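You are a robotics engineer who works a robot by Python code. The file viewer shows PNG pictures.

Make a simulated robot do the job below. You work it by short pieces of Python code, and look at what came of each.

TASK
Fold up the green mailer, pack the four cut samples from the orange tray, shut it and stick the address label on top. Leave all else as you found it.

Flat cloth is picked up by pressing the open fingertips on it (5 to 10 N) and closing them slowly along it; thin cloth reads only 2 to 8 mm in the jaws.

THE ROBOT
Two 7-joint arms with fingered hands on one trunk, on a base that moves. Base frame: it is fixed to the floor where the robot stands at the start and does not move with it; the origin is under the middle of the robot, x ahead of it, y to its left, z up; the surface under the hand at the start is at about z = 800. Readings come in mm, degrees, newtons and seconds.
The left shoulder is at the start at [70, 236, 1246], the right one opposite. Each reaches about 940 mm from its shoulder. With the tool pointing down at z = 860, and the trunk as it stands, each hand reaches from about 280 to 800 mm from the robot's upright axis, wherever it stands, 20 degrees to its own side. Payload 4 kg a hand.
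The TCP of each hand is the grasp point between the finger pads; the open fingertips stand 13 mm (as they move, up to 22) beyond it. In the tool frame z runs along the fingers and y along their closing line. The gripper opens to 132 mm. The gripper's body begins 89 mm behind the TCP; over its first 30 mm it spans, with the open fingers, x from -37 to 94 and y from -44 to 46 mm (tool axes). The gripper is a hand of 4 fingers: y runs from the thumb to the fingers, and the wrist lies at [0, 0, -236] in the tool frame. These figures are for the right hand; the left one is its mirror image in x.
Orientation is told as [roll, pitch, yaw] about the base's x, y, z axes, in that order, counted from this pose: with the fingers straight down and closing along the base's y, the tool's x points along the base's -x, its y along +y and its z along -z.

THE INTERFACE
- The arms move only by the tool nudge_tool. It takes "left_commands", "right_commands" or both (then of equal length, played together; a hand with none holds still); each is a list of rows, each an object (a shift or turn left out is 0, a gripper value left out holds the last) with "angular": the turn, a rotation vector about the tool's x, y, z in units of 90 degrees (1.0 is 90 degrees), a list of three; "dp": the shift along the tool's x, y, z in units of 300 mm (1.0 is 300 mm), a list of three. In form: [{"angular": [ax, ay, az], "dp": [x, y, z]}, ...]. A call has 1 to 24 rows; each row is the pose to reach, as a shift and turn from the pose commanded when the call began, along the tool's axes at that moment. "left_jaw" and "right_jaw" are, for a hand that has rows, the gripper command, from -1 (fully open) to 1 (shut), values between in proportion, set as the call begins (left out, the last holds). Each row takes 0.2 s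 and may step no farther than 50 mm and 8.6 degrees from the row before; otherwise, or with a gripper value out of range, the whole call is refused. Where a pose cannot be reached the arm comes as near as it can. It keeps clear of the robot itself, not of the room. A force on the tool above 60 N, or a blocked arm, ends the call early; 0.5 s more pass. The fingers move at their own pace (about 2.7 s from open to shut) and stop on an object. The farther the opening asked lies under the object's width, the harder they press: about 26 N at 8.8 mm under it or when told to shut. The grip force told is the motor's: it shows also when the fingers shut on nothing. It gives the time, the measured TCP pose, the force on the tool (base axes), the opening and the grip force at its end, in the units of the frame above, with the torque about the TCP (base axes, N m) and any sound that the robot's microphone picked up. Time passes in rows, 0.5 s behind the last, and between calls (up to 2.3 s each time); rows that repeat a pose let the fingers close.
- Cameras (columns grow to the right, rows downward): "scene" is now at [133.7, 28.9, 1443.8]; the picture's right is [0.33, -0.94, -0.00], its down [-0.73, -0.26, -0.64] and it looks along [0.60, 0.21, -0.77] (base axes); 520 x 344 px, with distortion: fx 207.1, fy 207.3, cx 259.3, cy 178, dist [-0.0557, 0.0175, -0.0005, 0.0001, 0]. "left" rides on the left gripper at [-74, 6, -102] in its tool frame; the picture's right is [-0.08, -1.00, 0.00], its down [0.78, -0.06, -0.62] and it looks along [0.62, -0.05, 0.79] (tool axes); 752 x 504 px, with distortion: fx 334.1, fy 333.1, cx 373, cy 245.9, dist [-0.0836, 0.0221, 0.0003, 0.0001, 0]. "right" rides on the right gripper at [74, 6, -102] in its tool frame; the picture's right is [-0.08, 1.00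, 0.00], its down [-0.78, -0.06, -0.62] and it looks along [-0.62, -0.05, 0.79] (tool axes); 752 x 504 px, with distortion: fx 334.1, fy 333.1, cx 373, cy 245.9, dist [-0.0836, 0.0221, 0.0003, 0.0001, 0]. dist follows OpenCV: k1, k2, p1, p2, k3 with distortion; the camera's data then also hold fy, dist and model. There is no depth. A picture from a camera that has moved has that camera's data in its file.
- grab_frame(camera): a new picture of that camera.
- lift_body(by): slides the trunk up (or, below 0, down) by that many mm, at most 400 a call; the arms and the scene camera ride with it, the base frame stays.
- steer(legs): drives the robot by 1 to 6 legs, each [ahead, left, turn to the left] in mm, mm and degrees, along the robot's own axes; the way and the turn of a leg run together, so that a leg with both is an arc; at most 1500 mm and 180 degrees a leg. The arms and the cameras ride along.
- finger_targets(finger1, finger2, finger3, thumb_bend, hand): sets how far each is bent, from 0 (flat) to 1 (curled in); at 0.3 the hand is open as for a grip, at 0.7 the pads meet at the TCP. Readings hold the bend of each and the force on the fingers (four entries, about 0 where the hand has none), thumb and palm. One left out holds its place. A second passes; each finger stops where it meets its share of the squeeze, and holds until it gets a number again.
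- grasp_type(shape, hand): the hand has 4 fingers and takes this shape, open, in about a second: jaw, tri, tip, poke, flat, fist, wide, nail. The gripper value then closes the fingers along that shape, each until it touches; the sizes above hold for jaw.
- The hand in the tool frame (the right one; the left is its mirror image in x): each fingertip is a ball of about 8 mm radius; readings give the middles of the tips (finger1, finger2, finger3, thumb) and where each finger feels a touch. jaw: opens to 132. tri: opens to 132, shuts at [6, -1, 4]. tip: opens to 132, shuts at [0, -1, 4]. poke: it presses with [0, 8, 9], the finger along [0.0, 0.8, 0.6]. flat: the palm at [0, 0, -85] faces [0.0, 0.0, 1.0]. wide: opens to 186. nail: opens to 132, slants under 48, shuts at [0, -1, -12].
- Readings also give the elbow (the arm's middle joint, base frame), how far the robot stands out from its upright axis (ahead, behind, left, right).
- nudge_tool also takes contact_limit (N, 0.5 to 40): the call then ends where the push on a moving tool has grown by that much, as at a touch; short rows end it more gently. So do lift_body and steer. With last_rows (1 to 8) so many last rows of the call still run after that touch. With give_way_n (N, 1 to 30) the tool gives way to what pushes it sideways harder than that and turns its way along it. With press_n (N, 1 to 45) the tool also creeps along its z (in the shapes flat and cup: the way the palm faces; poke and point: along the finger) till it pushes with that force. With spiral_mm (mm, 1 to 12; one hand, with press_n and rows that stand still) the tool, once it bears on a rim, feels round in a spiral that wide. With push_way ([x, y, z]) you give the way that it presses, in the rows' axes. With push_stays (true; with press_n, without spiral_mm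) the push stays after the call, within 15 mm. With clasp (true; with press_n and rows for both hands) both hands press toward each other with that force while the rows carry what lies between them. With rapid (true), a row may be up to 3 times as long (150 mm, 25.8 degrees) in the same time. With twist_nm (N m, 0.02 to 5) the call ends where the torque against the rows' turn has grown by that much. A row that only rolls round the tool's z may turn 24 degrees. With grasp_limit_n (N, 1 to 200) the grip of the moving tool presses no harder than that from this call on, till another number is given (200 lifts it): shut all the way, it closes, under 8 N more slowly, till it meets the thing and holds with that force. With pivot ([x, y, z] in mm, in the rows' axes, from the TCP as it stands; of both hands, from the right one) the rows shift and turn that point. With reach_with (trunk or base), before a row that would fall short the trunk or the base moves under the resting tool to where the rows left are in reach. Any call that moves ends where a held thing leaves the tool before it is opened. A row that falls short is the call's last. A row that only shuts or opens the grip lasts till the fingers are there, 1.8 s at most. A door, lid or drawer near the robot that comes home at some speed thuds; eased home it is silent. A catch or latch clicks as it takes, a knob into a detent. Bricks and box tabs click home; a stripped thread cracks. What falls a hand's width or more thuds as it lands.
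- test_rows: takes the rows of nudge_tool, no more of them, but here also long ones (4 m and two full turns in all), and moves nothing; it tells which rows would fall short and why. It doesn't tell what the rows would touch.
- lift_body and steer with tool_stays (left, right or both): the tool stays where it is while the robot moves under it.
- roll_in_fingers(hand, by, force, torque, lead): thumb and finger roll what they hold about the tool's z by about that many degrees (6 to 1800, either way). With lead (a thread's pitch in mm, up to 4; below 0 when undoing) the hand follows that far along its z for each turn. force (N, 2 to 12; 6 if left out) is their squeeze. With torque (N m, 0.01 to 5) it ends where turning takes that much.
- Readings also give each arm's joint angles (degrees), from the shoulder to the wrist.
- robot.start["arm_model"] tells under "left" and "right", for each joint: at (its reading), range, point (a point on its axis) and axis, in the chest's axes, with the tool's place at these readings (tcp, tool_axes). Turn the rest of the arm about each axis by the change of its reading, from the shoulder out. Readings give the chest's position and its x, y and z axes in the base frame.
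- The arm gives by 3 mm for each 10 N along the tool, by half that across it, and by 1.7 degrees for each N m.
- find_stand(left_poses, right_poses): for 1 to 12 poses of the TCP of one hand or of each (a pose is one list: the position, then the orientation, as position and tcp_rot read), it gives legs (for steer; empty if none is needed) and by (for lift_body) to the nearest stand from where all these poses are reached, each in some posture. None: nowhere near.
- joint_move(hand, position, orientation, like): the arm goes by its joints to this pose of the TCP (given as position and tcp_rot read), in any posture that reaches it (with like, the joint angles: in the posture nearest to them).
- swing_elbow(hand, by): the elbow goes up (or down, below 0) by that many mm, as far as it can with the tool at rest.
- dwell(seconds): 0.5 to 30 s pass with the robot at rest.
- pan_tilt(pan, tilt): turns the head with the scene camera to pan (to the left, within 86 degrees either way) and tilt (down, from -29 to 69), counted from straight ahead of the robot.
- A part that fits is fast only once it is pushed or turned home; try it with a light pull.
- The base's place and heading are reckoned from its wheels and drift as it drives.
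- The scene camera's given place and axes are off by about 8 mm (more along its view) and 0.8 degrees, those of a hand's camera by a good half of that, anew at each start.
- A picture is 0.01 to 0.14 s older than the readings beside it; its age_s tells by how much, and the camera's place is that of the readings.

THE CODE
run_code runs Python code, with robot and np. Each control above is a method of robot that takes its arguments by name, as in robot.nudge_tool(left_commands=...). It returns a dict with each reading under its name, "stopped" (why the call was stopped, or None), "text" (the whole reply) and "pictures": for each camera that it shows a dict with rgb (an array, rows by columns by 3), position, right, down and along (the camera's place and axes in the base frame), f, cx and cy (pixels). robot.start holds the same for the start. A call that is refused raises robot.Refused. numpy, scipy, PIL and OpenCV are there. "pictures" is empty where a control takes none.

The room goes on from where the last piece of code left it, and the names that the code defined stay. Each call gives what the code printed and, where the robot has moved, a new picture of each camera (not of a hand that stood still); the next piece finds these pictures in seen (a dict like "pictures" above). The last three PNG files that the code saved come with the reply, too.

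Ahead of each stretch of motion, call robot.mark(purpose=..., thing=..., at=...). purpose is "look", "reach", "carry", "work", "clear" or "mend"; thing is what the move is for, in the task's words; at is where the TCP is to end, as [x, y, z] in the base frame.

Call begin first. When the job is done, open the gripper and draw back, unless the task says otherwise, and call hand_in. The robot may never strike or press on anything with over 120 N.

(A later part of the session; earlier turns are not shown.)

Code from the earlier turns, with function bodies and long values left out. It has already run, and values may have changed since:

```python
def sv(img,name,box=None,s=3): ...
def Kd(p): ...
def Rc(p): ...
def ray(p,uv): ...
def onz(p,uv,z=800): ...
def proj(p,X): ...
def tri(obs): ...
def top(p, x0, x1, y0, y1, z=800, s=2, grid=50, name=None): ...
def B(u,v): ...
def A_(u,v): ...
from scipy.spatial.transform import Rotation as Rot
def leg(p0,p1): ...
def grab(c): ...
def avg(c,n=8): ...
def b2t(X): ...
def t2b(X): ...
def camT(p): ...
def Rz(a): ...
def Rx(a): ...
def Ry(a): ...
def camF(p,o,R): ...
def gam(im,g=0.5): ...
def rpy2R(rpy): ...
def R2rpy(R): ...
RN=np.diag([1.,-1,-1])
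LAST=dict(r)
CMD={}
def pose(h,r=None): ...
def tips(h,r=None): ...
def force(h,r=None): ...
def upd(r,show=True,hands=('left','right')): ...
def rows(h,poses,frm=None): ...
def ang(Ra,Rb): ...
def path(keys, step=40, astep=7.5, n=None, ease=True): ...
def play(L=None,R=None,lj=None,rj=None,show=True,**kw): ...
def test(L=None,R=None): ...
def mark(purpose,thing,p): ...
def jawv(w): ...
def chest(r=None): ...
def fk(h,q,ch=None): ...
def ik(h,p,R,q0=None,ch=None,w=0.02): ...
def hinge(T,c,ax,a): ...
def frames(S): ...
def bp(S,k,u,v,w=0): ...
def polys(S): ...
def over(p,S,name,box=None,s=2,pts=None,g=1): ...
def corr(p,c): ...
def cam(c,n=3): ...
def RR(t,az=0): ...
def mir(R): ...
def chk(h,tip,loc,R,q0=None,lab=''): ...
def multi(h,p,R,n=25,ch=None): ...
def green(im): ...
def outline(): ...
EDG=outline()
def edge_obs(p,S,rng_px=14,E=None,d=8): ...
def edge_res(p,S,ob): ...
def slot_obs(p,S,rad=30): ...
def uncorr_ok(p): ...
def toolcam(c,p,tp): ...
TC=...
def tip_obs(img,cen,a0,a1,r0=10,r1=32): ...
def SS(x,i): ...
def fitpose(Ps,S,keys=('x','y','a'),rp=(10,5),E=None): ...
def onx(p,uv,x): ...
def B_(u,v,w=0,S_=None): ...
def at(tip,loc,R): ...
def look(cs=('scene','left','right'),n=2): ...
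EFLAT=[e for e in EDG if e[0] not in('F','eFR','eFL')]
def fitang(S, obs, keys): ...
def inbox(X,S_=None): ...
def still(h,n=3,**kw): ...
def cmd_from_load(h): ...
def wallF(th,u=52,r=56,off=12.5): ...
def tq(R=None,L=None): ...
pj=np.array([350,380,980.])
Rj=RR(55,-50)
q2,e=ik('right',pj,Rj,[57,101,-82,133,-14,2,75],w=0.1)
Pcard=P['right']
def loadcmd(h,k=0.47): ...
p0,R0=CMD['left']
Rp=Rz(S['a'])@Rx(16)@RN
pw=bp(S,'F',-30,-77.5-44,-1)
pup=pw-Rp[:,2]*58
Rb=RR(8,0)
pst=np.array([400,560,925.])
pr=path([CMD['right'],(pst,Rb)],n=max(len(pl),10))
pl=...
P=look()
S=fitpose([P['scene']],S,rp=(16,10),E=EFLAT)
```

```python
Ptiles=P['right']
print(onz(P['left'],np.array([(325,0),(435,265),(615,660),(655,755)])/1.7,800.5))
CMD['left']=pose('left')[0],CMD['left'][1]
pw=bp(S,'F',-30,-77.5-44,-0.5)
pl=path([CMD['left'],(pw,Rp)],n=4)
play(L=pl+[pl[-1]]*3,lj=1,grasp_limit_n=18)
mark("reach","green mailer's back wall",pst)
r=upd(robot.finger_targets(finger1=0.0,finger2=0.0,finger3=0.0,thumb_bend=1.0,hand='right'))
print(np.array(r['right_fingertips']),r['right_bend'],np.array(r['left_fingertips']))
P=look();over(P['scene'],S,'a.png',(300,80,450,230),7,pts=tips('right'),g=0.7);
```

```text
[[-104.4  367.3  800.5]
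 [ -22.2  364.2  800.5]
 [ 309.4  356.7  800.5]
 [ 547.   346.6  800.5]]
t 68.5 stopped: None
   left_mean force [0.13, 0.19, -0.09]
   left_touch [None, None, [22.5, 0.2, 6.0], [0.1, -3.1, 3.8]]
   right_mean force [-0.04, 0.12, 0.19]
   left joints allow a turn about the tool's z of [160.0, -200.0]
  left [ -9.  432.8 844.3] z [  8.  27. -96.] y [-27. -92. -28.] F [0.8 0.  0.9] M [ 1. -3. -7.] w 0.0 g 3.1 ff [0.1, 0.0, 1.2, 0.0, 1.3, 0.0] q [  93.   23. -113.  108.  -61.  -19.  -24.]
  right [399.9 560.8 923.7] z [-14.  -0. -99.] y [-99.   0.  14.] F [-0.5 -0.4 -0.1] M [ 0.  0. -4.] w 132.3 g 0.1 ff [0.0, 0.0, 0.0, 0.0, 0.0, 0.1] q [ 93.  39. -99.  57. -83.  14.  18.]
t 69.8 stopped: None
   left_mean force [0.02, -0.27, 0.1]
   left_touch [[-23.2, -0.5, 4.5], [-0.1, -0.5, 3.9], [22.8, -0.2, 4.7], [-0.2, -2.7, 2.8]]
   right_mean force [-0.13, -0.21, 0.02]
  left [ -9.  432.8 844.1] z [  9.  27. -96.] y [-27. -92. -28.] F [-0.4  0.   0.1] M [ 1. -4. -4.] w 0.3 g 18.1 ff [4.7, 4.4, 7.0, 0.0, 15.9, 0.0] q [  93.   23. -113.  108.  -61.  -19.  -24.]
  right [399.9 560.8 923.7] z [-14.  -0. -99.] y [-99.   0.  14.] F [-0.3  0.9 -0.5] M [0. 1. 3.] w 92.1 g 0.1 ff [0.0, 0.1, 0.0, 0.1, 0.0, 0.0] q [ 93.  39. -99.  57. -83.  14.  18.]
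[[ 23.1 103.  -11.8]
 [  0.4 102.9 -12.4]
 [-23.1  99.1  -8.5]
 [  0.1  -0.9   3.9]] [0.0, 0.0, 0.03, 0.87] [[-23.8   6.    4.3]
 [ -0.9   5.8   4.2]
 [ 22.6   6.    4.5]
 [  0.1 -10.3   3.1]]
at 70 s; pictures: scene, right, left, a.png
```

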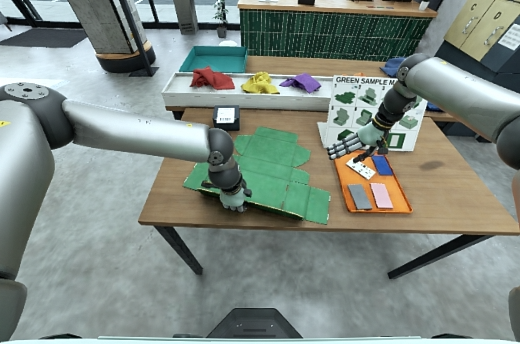

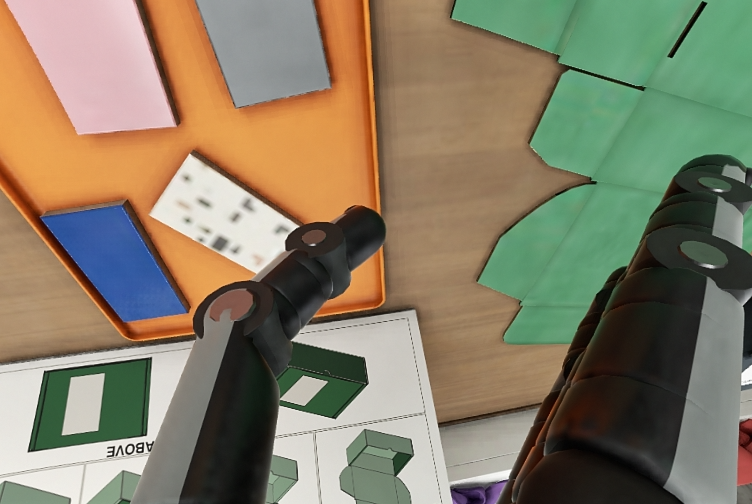

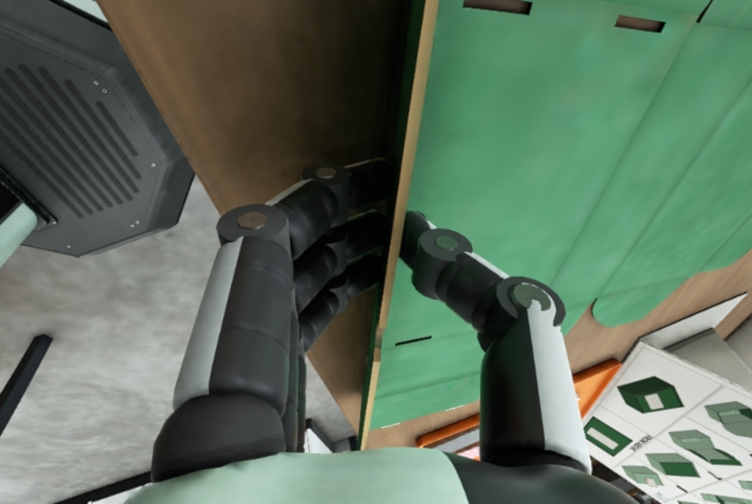

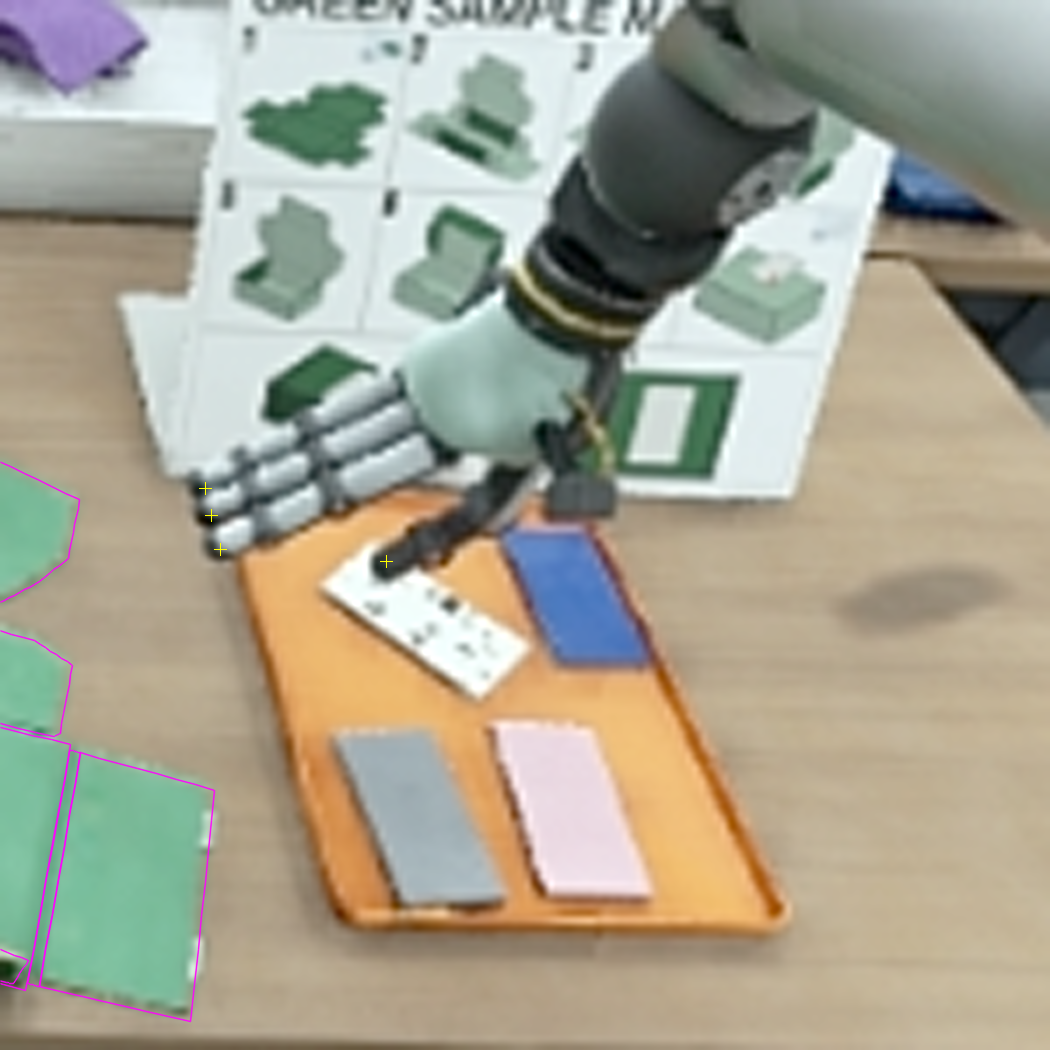

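```python
def moved(pose_,Sa,Sb):
    M=frames(Sb)['base']@np.linalg.inv(frames(Sa)['base']);return (M[:3,:3]@pose_[0]+M[:3,3],M[:3,:3]@pose_[1])
S2=dict(S,x=35.,y=407.,a=-1.7)
tgt=moved(CMD['left'],S,S2)
mark("carry","green mailer (to the table edge)",tgt[0])
play(L=path([CMD['left'],tgt],n=9))
S=dict(S2);P=look();S=fitpose([P['scene']],S,rp=(16,10),E=EFLAT)
print(np.array(LAST['right_fingertips']),LAST['right_bend'])
over(P['scene'],S,'a.png',(150,100,370,260),6);over(P['right'],S,'b.png',None,1.7);
```

```text
t 72.1 stopped: None
   left_touch [[-22.4, -0.7, 3.7], [0.2, -0.4, 4.1], [22.7, 0.2, 4.6], [0.0, -2.6, 3.5]]
   left joints allow a turn about the tool's z of [200.0, -150.0]
  left [  3.2 317.8 842.5] z [  1.  28. -96.] y [ -3. -96. -28.] F [0.4 1.  0.1] M [ 1.  2. -4.] w 0.6 g 18.2 ff [5.0, 4.3, 6.8, 0.0, 16.2, 0.0] q [  95.   13. -117.  125.  -70.  -26.   18.]
  right [400.  560.9 924.5] z [-14.  -0. -99.] y [-99.   0.  14.] F [-0.2 -0.3  0. ] M [-2.  2. -1.] w 73.6 g 0.0 ff [0.1, 0.1, 0.0, 0.1, 0.0, 0.1] q [  93.   39. -100.   57.  -82.   14.   18.]
fit {'x': 34.0, 'y': 412.1, 'a': -0.7} [77] rms 0.21
[[ 23.3 103.4 -12.7]
 [  0.4 103.3 -12.3]
 [-22.9 103.4 -12.5]
 [  0.2  22.8 -45.2]] [0.0, 0.0, 0.0, 1.0]
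at 72 s; pictures: scene, right, left, a.png, b.png
```

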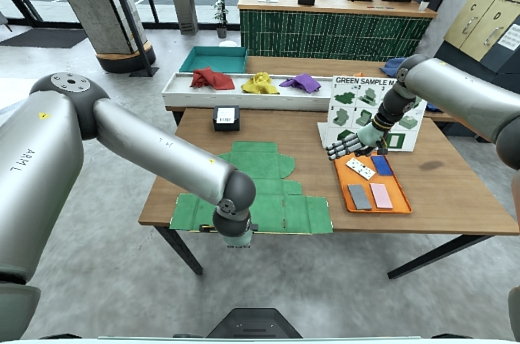

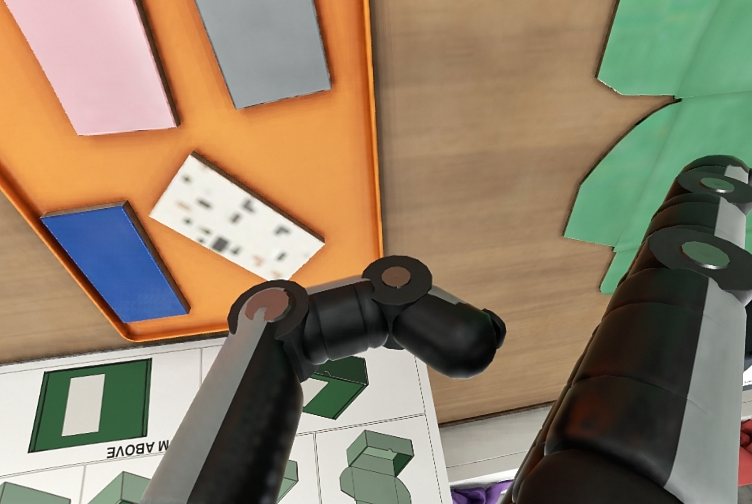

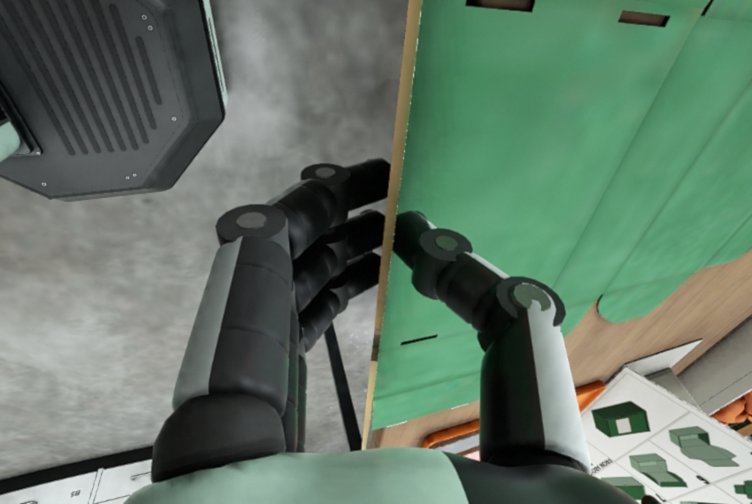

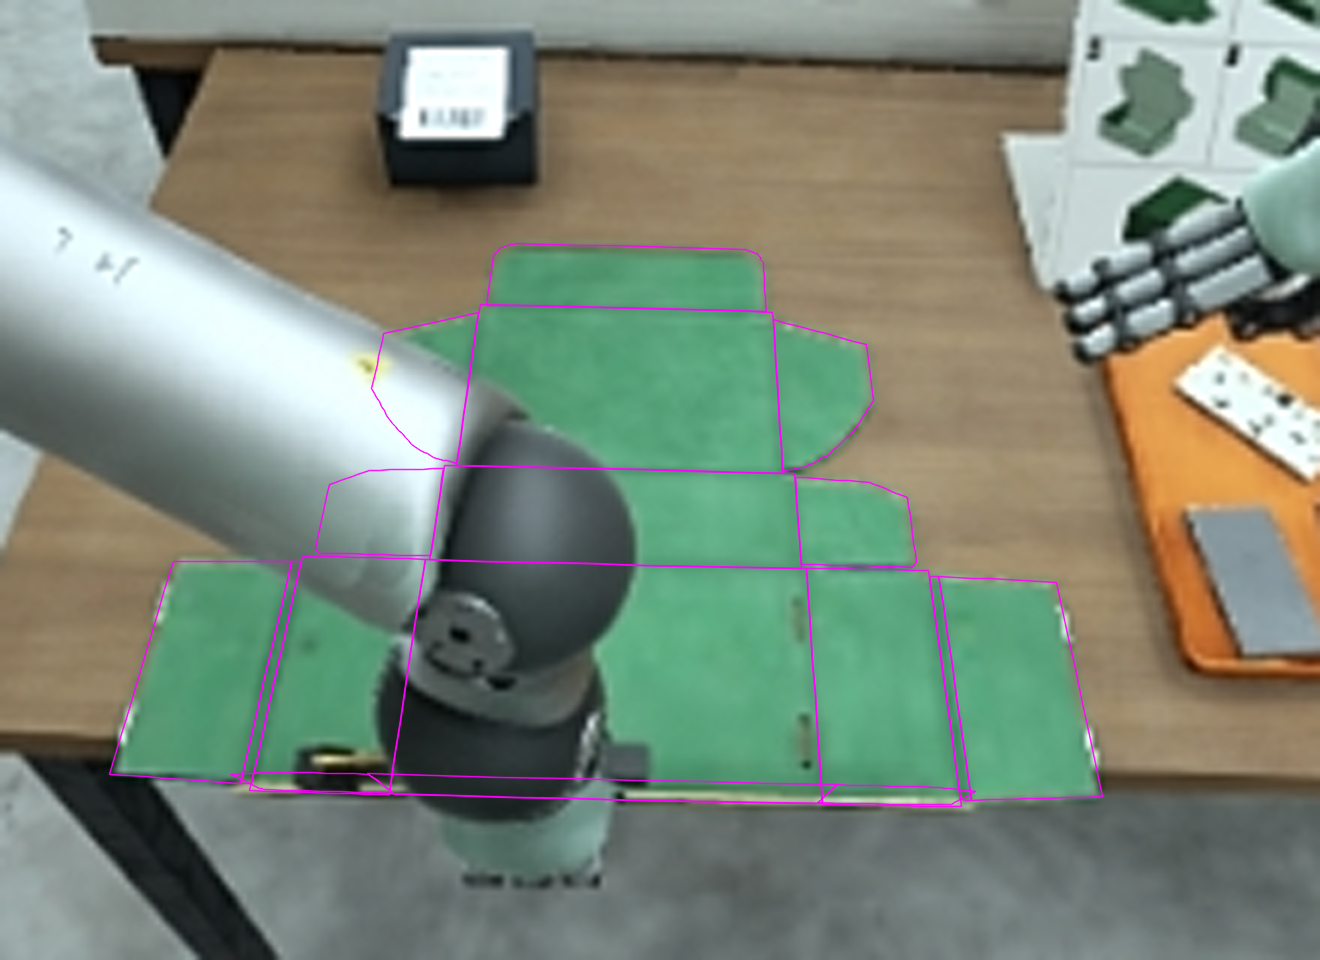

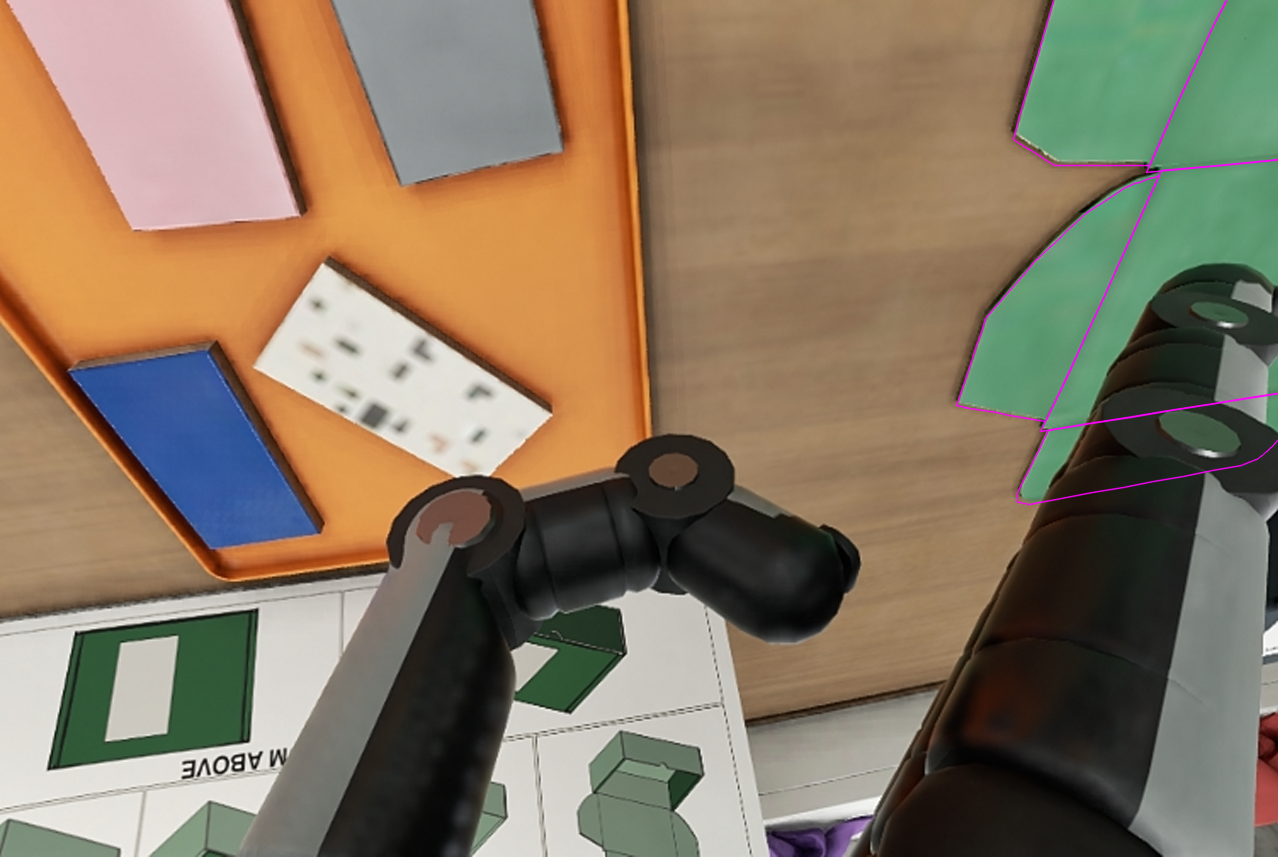

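```python
def rot_about(pose_,c,ax,a):
    Rm=Rot.from_rotvec(np.array(ax,float)/np.linalg.norm(ax)*np.radians(a)).as_matrix();return (c+Rm@(pose_[0]-c),Rm@pose_[1])
S2=dict(S,x=34.,y=407.,a=-1.7)
a0=moved(CMD['left'],S,S2)
ce=np.array([35,363.5,800.5]);ax=Rz(-1.6)@[1,0,0]
ks=[rot_about(a0,ce,ax,g) for g in(7,14,20)]
print(tq(L=path([CMD['left'],a0]+ks,n=7)))
mark("work","green mailer (tip it up)",ks[-1][0])
play(L=path([CMD['left'],a0]+ks,n=7))
S=dict(S2);P=look()
over(P['scene'],S,'a.png',(150,100,370,260),6);over(P['right'],S,'b.png',None,1.7);
```

```text
every row is in reach
t 74.1 stopped: None
   left_touch [[-23.4, 0.5, 3.3], [0.1, -0.6, 2.9], [22.9, 0.4, 3.5], [-0.2, -2.6, 3.3]]
   left joints allow a turn about the tool's z of [110.0, -110.0]
  left [  0.7 301.5 823. ] z [  3.  59. -81.] y [ -4. -80. -59.] F [ 0.2 -2.4  3. ] M [ 3.  3. -5.] w 0.7 g 18.1 ff [5.5, 5.0, 7.4, 0.1, 18.7, 0.0] q [  97.  -14. -136.  130.  -80.  -47.   59.]
  right [400.4 559.6 924. ] z [-14.  -0. -99.] y [-99.   0.  14.] F [ 0.2 -0.1  0.6] M [3. 1. 3.] w 73.6 g 0.2 ff [0.1, 0.0, 0.0, 0.1, 0.0, 0.0] q [  94.   38. -101.   57.  -82.   15.   19.]
at 74 s; pictures: scene, left, a.png, b.png
```

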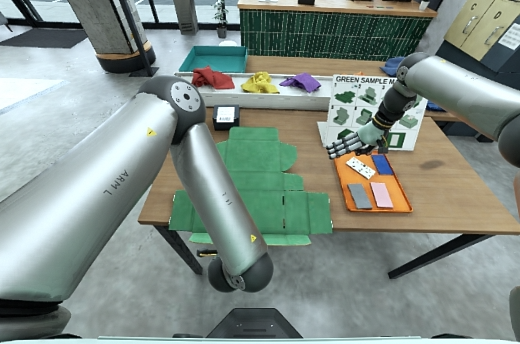

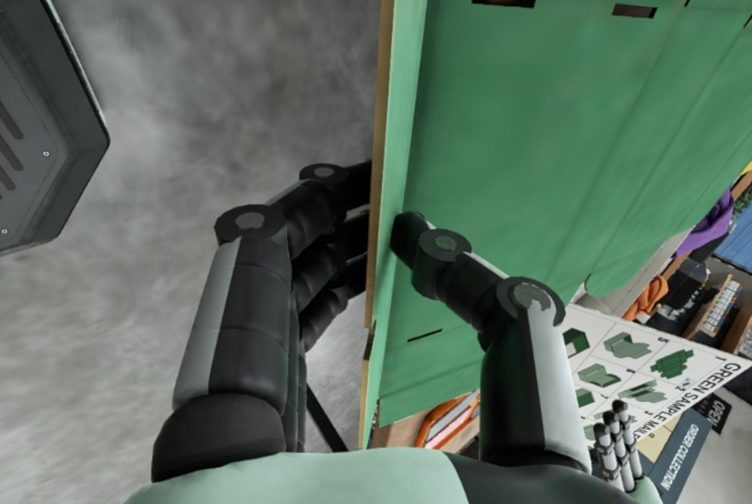

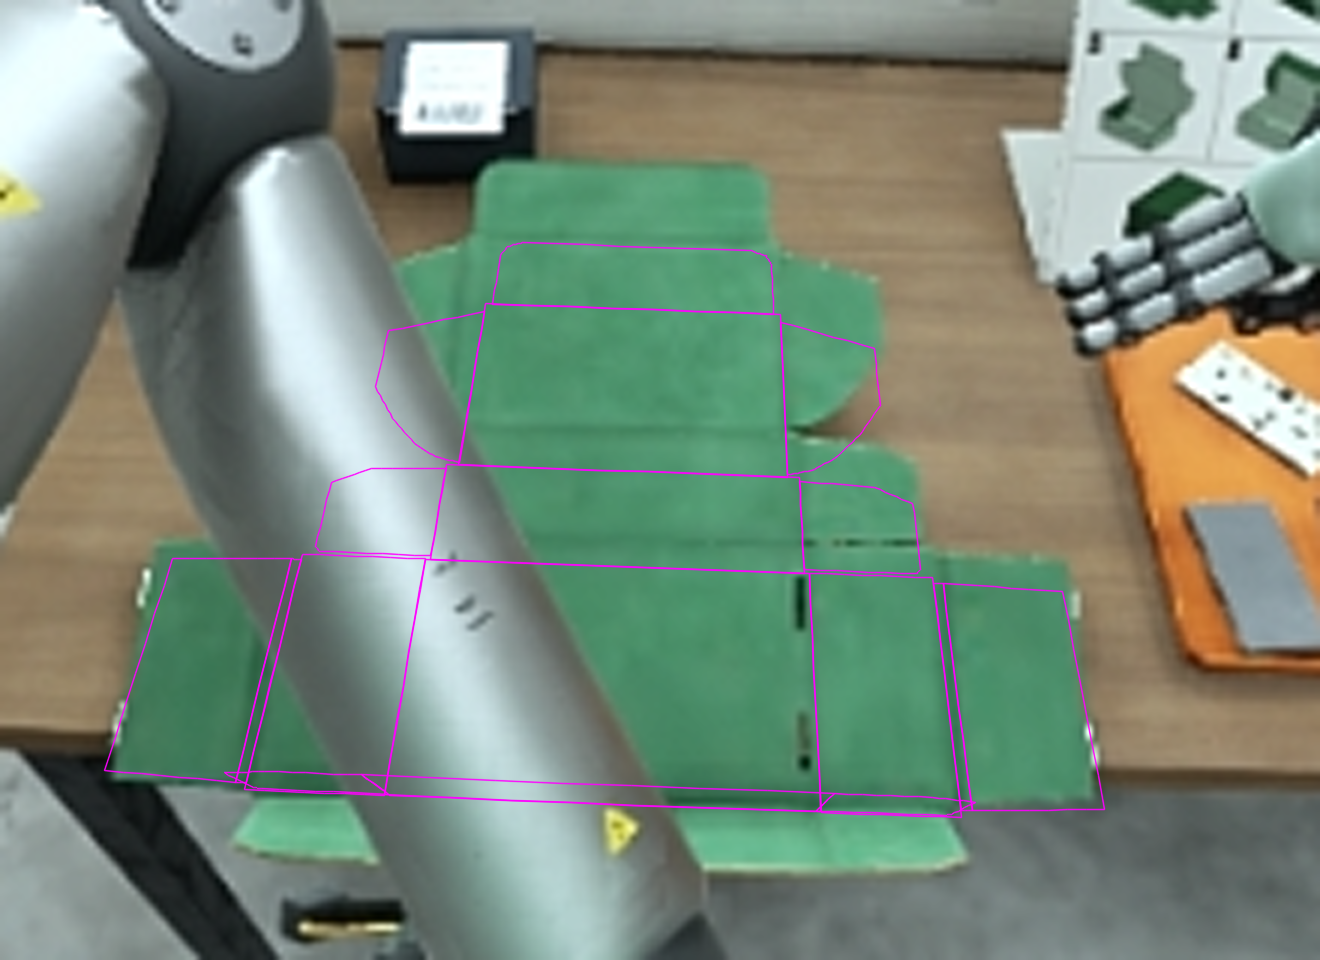

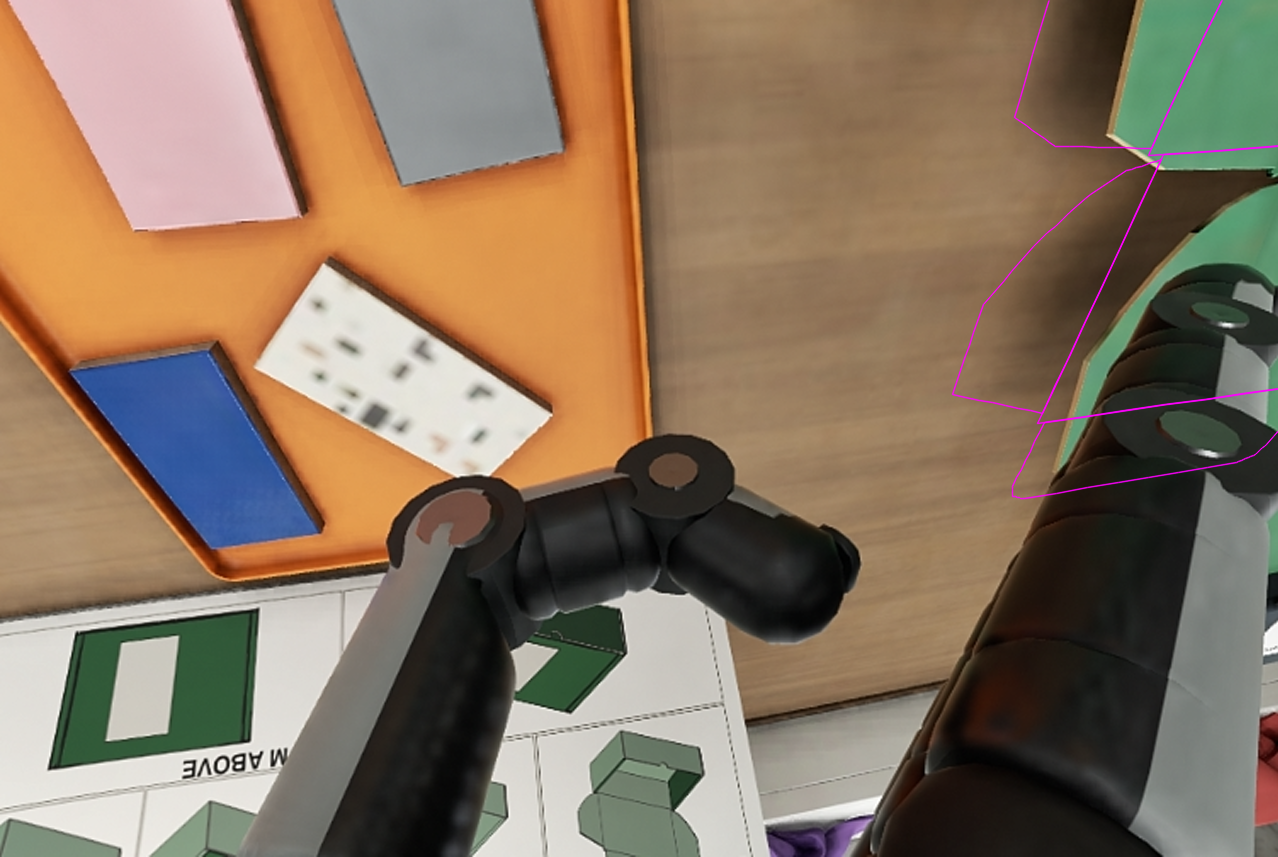

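```python
def SC(u,v,box=(150,100),s=6): return (box[0]+(u+.5)/s-.5,box[1]+(v+.5)/s-.5)
def H_(u,v,s=1.7): return ((u+.5)/s-.5,(v+.5)/s-.5)
for nm,a,b in[('ear(189,135)',(1112,134),(918,466)),('ear(165,147)',(1163,168),(885,446)),('wing(174,219)',(1089,360),(885,345)),('wing(174,273)',(1059,470),(879,279))]:
    print(nm,tri([(P['right'],H_(*a)),(P['scene'],SC(*b))]))
print(onx(TC['rightc'],[H_(673,469),H_(455,517)],10),onx(TC['rightc'],[H_(1218,313),H_(1200,435)],32.5))
print(onx(TC['leftc'],[(325,172),(252,220)],-32.5),onx(TC['leftc'],[(447,243),(532,296)],-10))
```

```text
ear(189,135) (array([222.2, 534.3, 845.7]), [0.7, 0.7])
ear(165,147) (array([202. , 545.4, 851.4]), [0.8, 0.8])
wing(174,219) (array([208.4, 618.1, 863.5]), [1.1, 1.1])
wing(174,273) (array([208.5, 669.7, 873.6]), [1.0, 1.0])
[[ 10.    7.9 -31.9]
 [ 10.  -26.  -39.7]] [[ 32.5  85.5 -31.3]
 [ 32.5  63.  -55.7]]
[[-32.5  21.8 -12.7]
 [-32.5  36.3 -41.5]] [[-10.  -21.4 -15.7]
 [-10.  -44.2 -39.6]]
at 74 s; pictures: none, as the robot has not moved
```

```python
W1=np.array([23,103,-12.5]);W2=np.array([0,103,-12.5]);W3=np.array([-23,103,-12.5])
Rw=RR(8,-20)
k=[at([262,612,850],W2,RR(8,-14)),at([228,632,826],W2,Rw),at([184,642,823],W2,Rw)]
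pr=path([CMD['right']]+k,step=25)
print(len(pr),tq(R=pr));print(ik('right',*pr[-1])[0])
print(np.array([np.r_[p+R@W1,p+R@[0,-26,-29]] for p,R in pr]))
```

```text
9 every row is in reach
[  83.    16.9 -111.    38.6  -64.    18.8   47.1]
[[297.  545.6 931.6 427.9 563.5 930. ]
 [291.  555.7 909.6 422.5 567.6 908. ]
 [281.4 566.9 887.5 413.3 571.9 885.9]
 [269.1 578.6 866.9 401.1 576.4 865.3]
 [255.5 590.5 848.9 387.2 580.8 847.3]
 [236.2 602.2 832.4 367.1 584.8 830.8]
 [214.9 611.7 825.3 344.9 588.8 823.7]
 [194.4 616.4 823.5 324.5 593.6 821.9]
 [176.1 620.4 823.  306.2 597.5 821.4]]
at 74 s; pictures: scene
```

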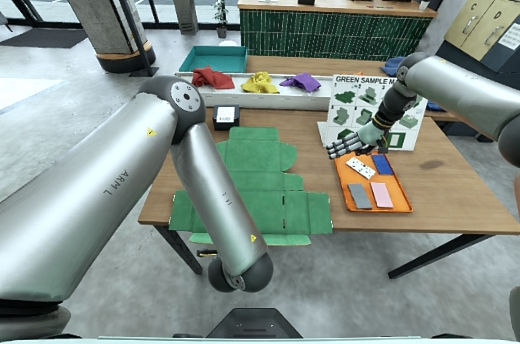

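```python
mark("reach","green mailer's lid and back wall",pr[-1][0])
play(R=pr)
print(tips('right'))
P=look();over(P['scene'],None,'a.png',(150,100,370,260),6,pts=tips('right'));
ku=[rot_about(a0,ce,ax,g) for g in(10,0)]
pl=path([CMD['left']]+ku,n=5)
Rp2=a0[1];pup=a0[0]-Rp2[:,2]*52
Rh=Rz(-1.7)@Rx(24)@RN
LT=np.array([0,8,5.])
kk=[(pup,Rp2),at(B_(-30,-70,100),LT,Rz(-1.7)@Rx(16)@RN),at(B_(-30,-32,62),LT,Rz(-1.7)@Rx(20)@RN),at(B_(-30,-20,16),LT,Rh)]
print(tq(L=pl+path([pl[-1]]+kk,step=28)))
```

```text
t 76.5 stopped: None
   left_touch [[-22.9, 1.2, 3.6], [0.0, 0.1, 3.0], [23.2, 0.5, 4.2], [0.5, -3.1, 4.1]]
   right joints allow a turn about the tool's z of [150.0, -250.0]
  left [  0.3 301.8 823.1] z [  3.  59. -81.] y [ -4. -80. -59.] F [-0.7 -2.7  3.2] M [6. 1. 3.] w 0.0 g 17.8 ff [5.6, 4.8, 7.0, 0.0, 18.4, 0.0] q [  97.  -14. -136.  130.  -80.  -47.   59.]
  right [279.1 608.2 795.9] z [-13.   5. -99.] y [-93.  34.  14.] F [ 0.5  0.6 -0.8] M [-1.  1.  2.] w 73.7 g 0.1 ff [0.1, 0.0, 0.1, 0.0, 0.0, 0.1] q [  81.   18. -104.   38.  -67.   13.   43.]
[[176.6 620.3 823. ]
 [184.4 641.8 822.6]
 [192.2 663.8 822.5]
 [263.8 613.5 843.9]]
every row is in reach
at 76 s; pictures: scene, right, a.png
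```

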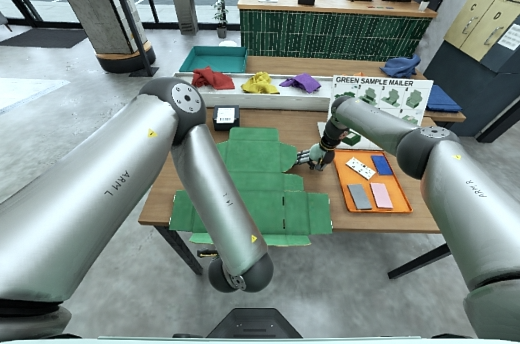

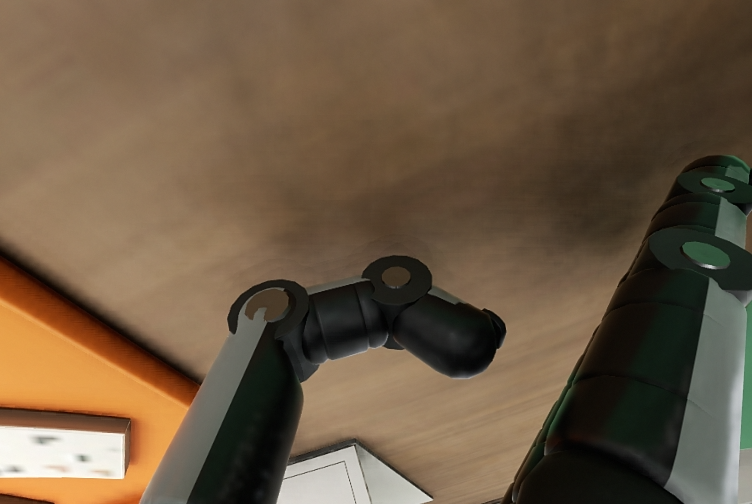

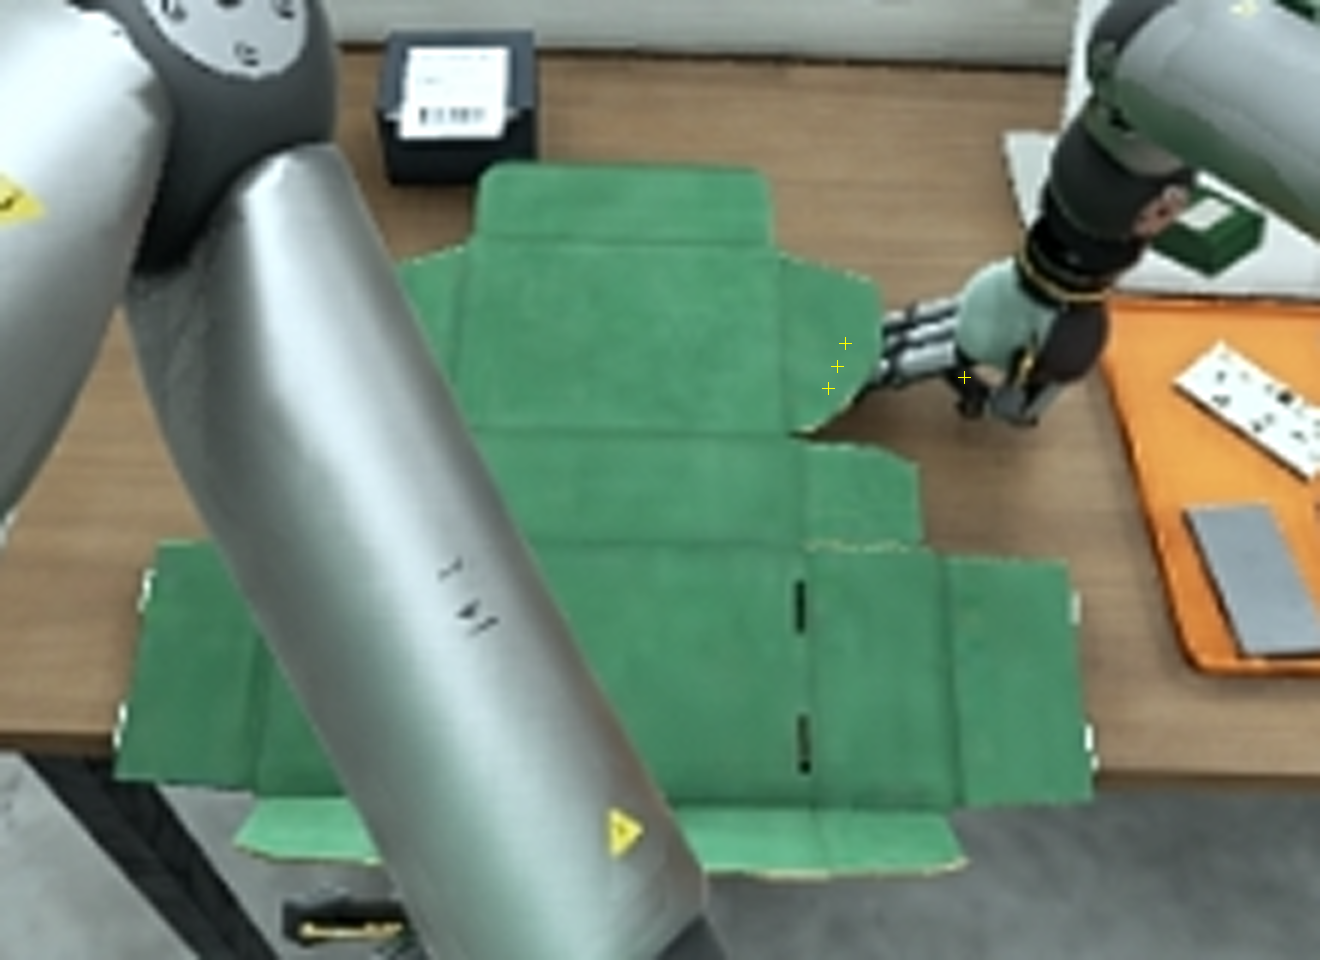

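```python
a1=moved(a0,S,dict(S,y=S['y']-3,a=S['a']-0.8))
pl=path([CMD['left'],rot_about(a1,ce,ax,10),a1],n=5)
mark("work","green mailer (lay it flat)",a1[0])
play(L=pl)
ESIDE=[e for e in EDG if e[0] in('Ri','Li')]
P=look();S=fitpose([P['scene']],S,rp=(16,10),E=ESIDE)
over(P['scene'],S,'a.png',(150,100,370,260),6,pts=tips('right'));over(P['left'],S,'b.png',None,1.7);
```

```text
t 77.9 stopped: None
   left_touch [[-23.1, 3.3, 3.8], [-1.1, 1.2, 3.2], [21.9, -1.7, 4.0], [1.3, -1.9, 3.8]]
   right_touch [[22.8, 100.0, -34.2], None, None, None]
   left joints allow a turn about the tool's z of [200.0, -150.0]
  left [  0.1 312.4 843.7] z [  2.  28. -96.] y [ -6. -96. -28.] F [ 0.3  0.7 -0.1] M [1. 1. 9.] w 0.0 g 18.2 ff [7.1, 5.1, 5.7, 0.0, 17.8, 0.0] q [ 104.    8. -126.  127.  -60.  -24.   20.]
  right [278.7 608.5 796.6] z [-13.   5. -99.] y [-93.  34.  14.] F [ 0.4 -0.  -1.1] M [-1. -9.  0.] w 75.9 g 0.7 ff [0.6, 0.0, 0.0, 0.0, 0.0, 0.0] q [  81.   18. -104.   38.  -67.   13.   43.]
fit {'x': 32.2, 'y': 403.7, 'a': -0.8} [15] rms 1.29
at 78 s; pictures: scene, left, a.png, b.png
```

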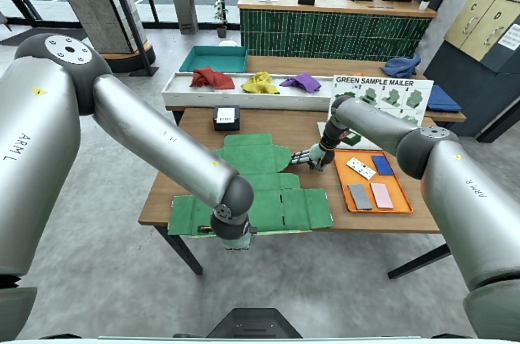

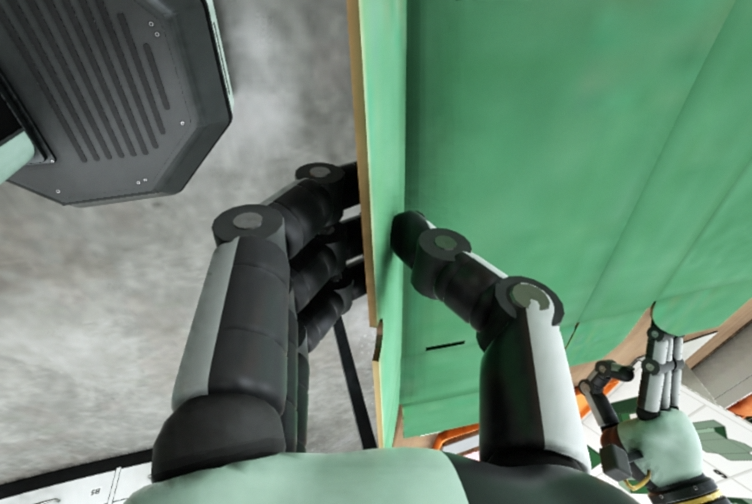

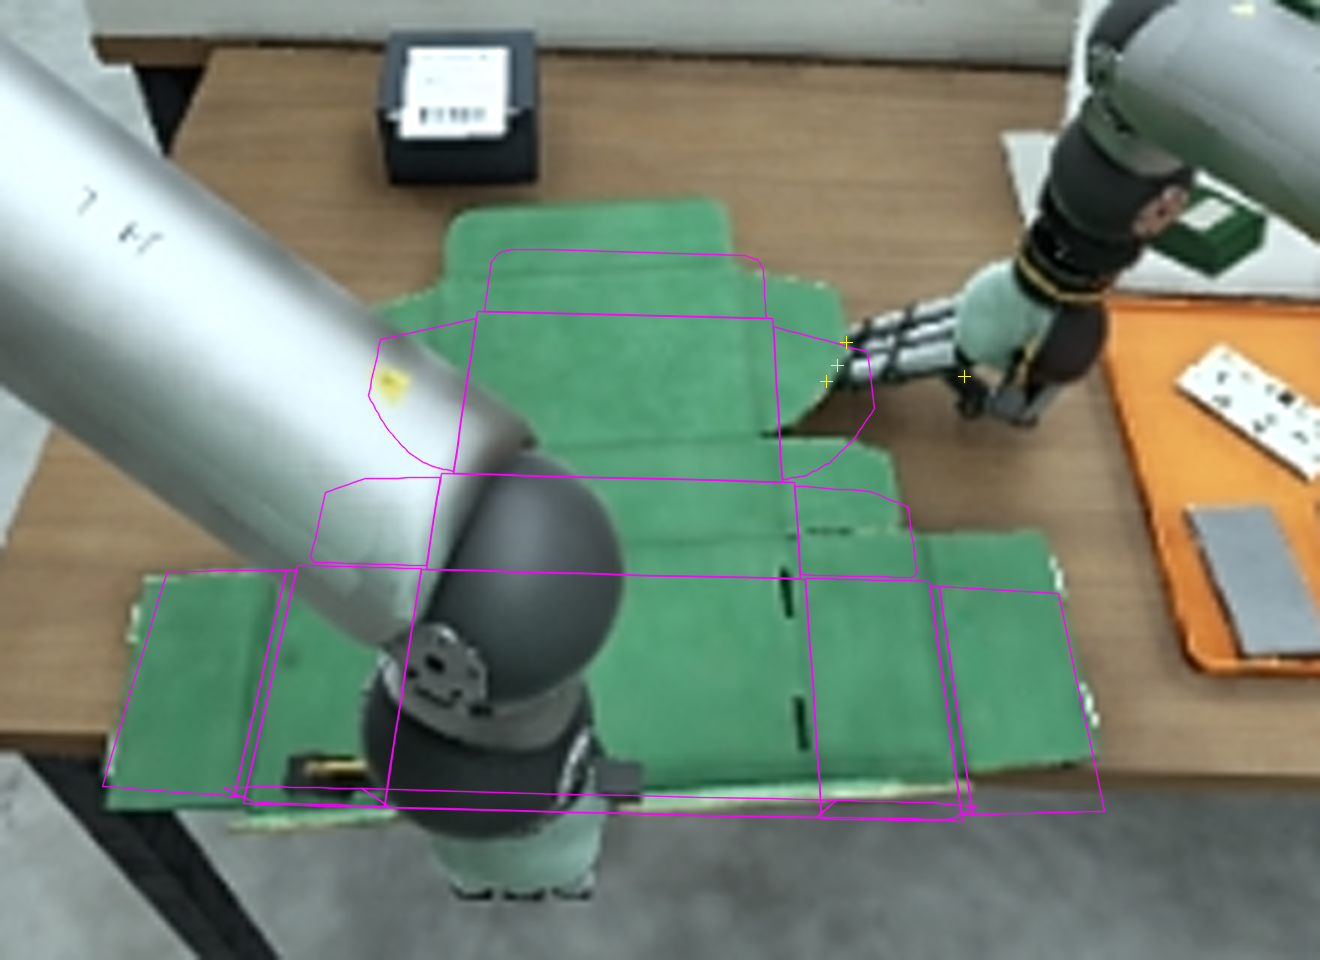

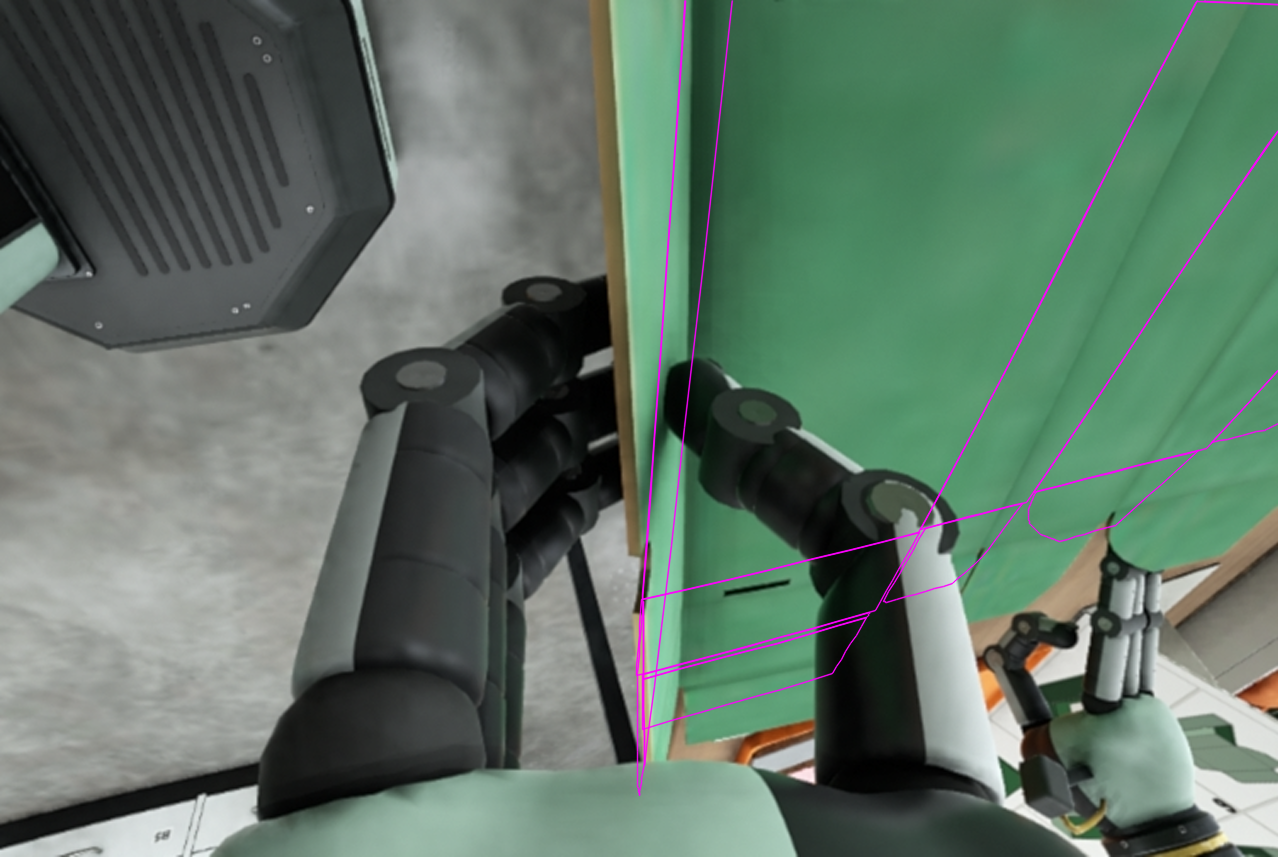

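```python
print(np.array(LAST['right_fingertips']),LAST['right_bend'])
Rw=RR(29,-20)
k=[at([181,641,842],W2,RR(18,-20)),at([168,640,859],W2,Rw)]
pr=path([CMD['right']]+k,n=6)
c=CMD['left'][0].copy()
b=rot_about(CMD['left'],c,[0,0,1],-6);b=(b[0]+[-4,0,0],b[1])
pl=path([CMD['left'],b],n=6)
print(tq(R=pr,L=pl));print(np.array([np.r_[p+R@[0,-26,-40]-[0,0,12],p+R@[0,-46,-89]] for p,R in pr]))
mark("mend","green mailer's lid (seat it on the fingers)",pr[-1][0])
play(L=pl,R=pr)
P=look();over(P['scene'],S,'a.png',(150,100,370,260),6,pts=tips('right'));sv(P['left'],'b.png',(520,260,752,504),5)
```

```text
[[ 22.5 106.9 -17.1]
 [  0.4 103.3 -12.3]
 [-22.9 103.4 -12.2]
 [  0.2  22.8 -45.2]] [0.0, 0.0, 0.0, 1.0]
every row is in reach
[[307.8 596.6 819.5 334.9 586.7 875.8]
 [306.5 596.3 818.2 336.2 585.5 872.6]
 [303.9 596.1 816.  336.3 584.3 868.1]
 [299.2 596.2 813.3 334.2 583.5 862.9]
 [292.8 596.5 810.7 329.9 583.  857.9]
 [286.5 596.9 808.5 325.3 582.7 853.7]]
t 80.3 stopped: None
   left_touch [[-23.6, 3.5, 5.1], [-1.5, 1.4, 2.7], [22.3, -3.1, 3.1], [1.7, -3.1, 5.6]]
   right_touch [[24.4, 86.2, -49.3], None, None, None]
   left joints allow a turn about the tool's z of [190.0, -160.0]
   right joints allow a turn about the tool's z of [160.0, -250.0]
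  left [ -2.9 310.8 844.1] z [  5.  28. -96.] y [-16. -95. -28.] F [ 0.2 -0.1 -0.1] M [ 2. -7. 12.] w 0.0 g 18.5 ff [8.7, 4.7, 4.9, 0.0, 18.5, 0.0] q [ 104.   10. -127.  128.  -58.  -25.   12.]
  right [248.6 610.6 798.8] z [-46.  17. -87.] y [-82.  29.  49.] F [ 0.9 -0.6 -0.6] M [-1.  2.  2.] w 75.9 g 0.6 ff [0.6, 0.0, 0.1, 0.1, 0.1, 0.0] q [ 74.  32. -91.  53. -54.  17.  42.]
at 80 s; pictures: scene, right, left, a.png, b.png
```

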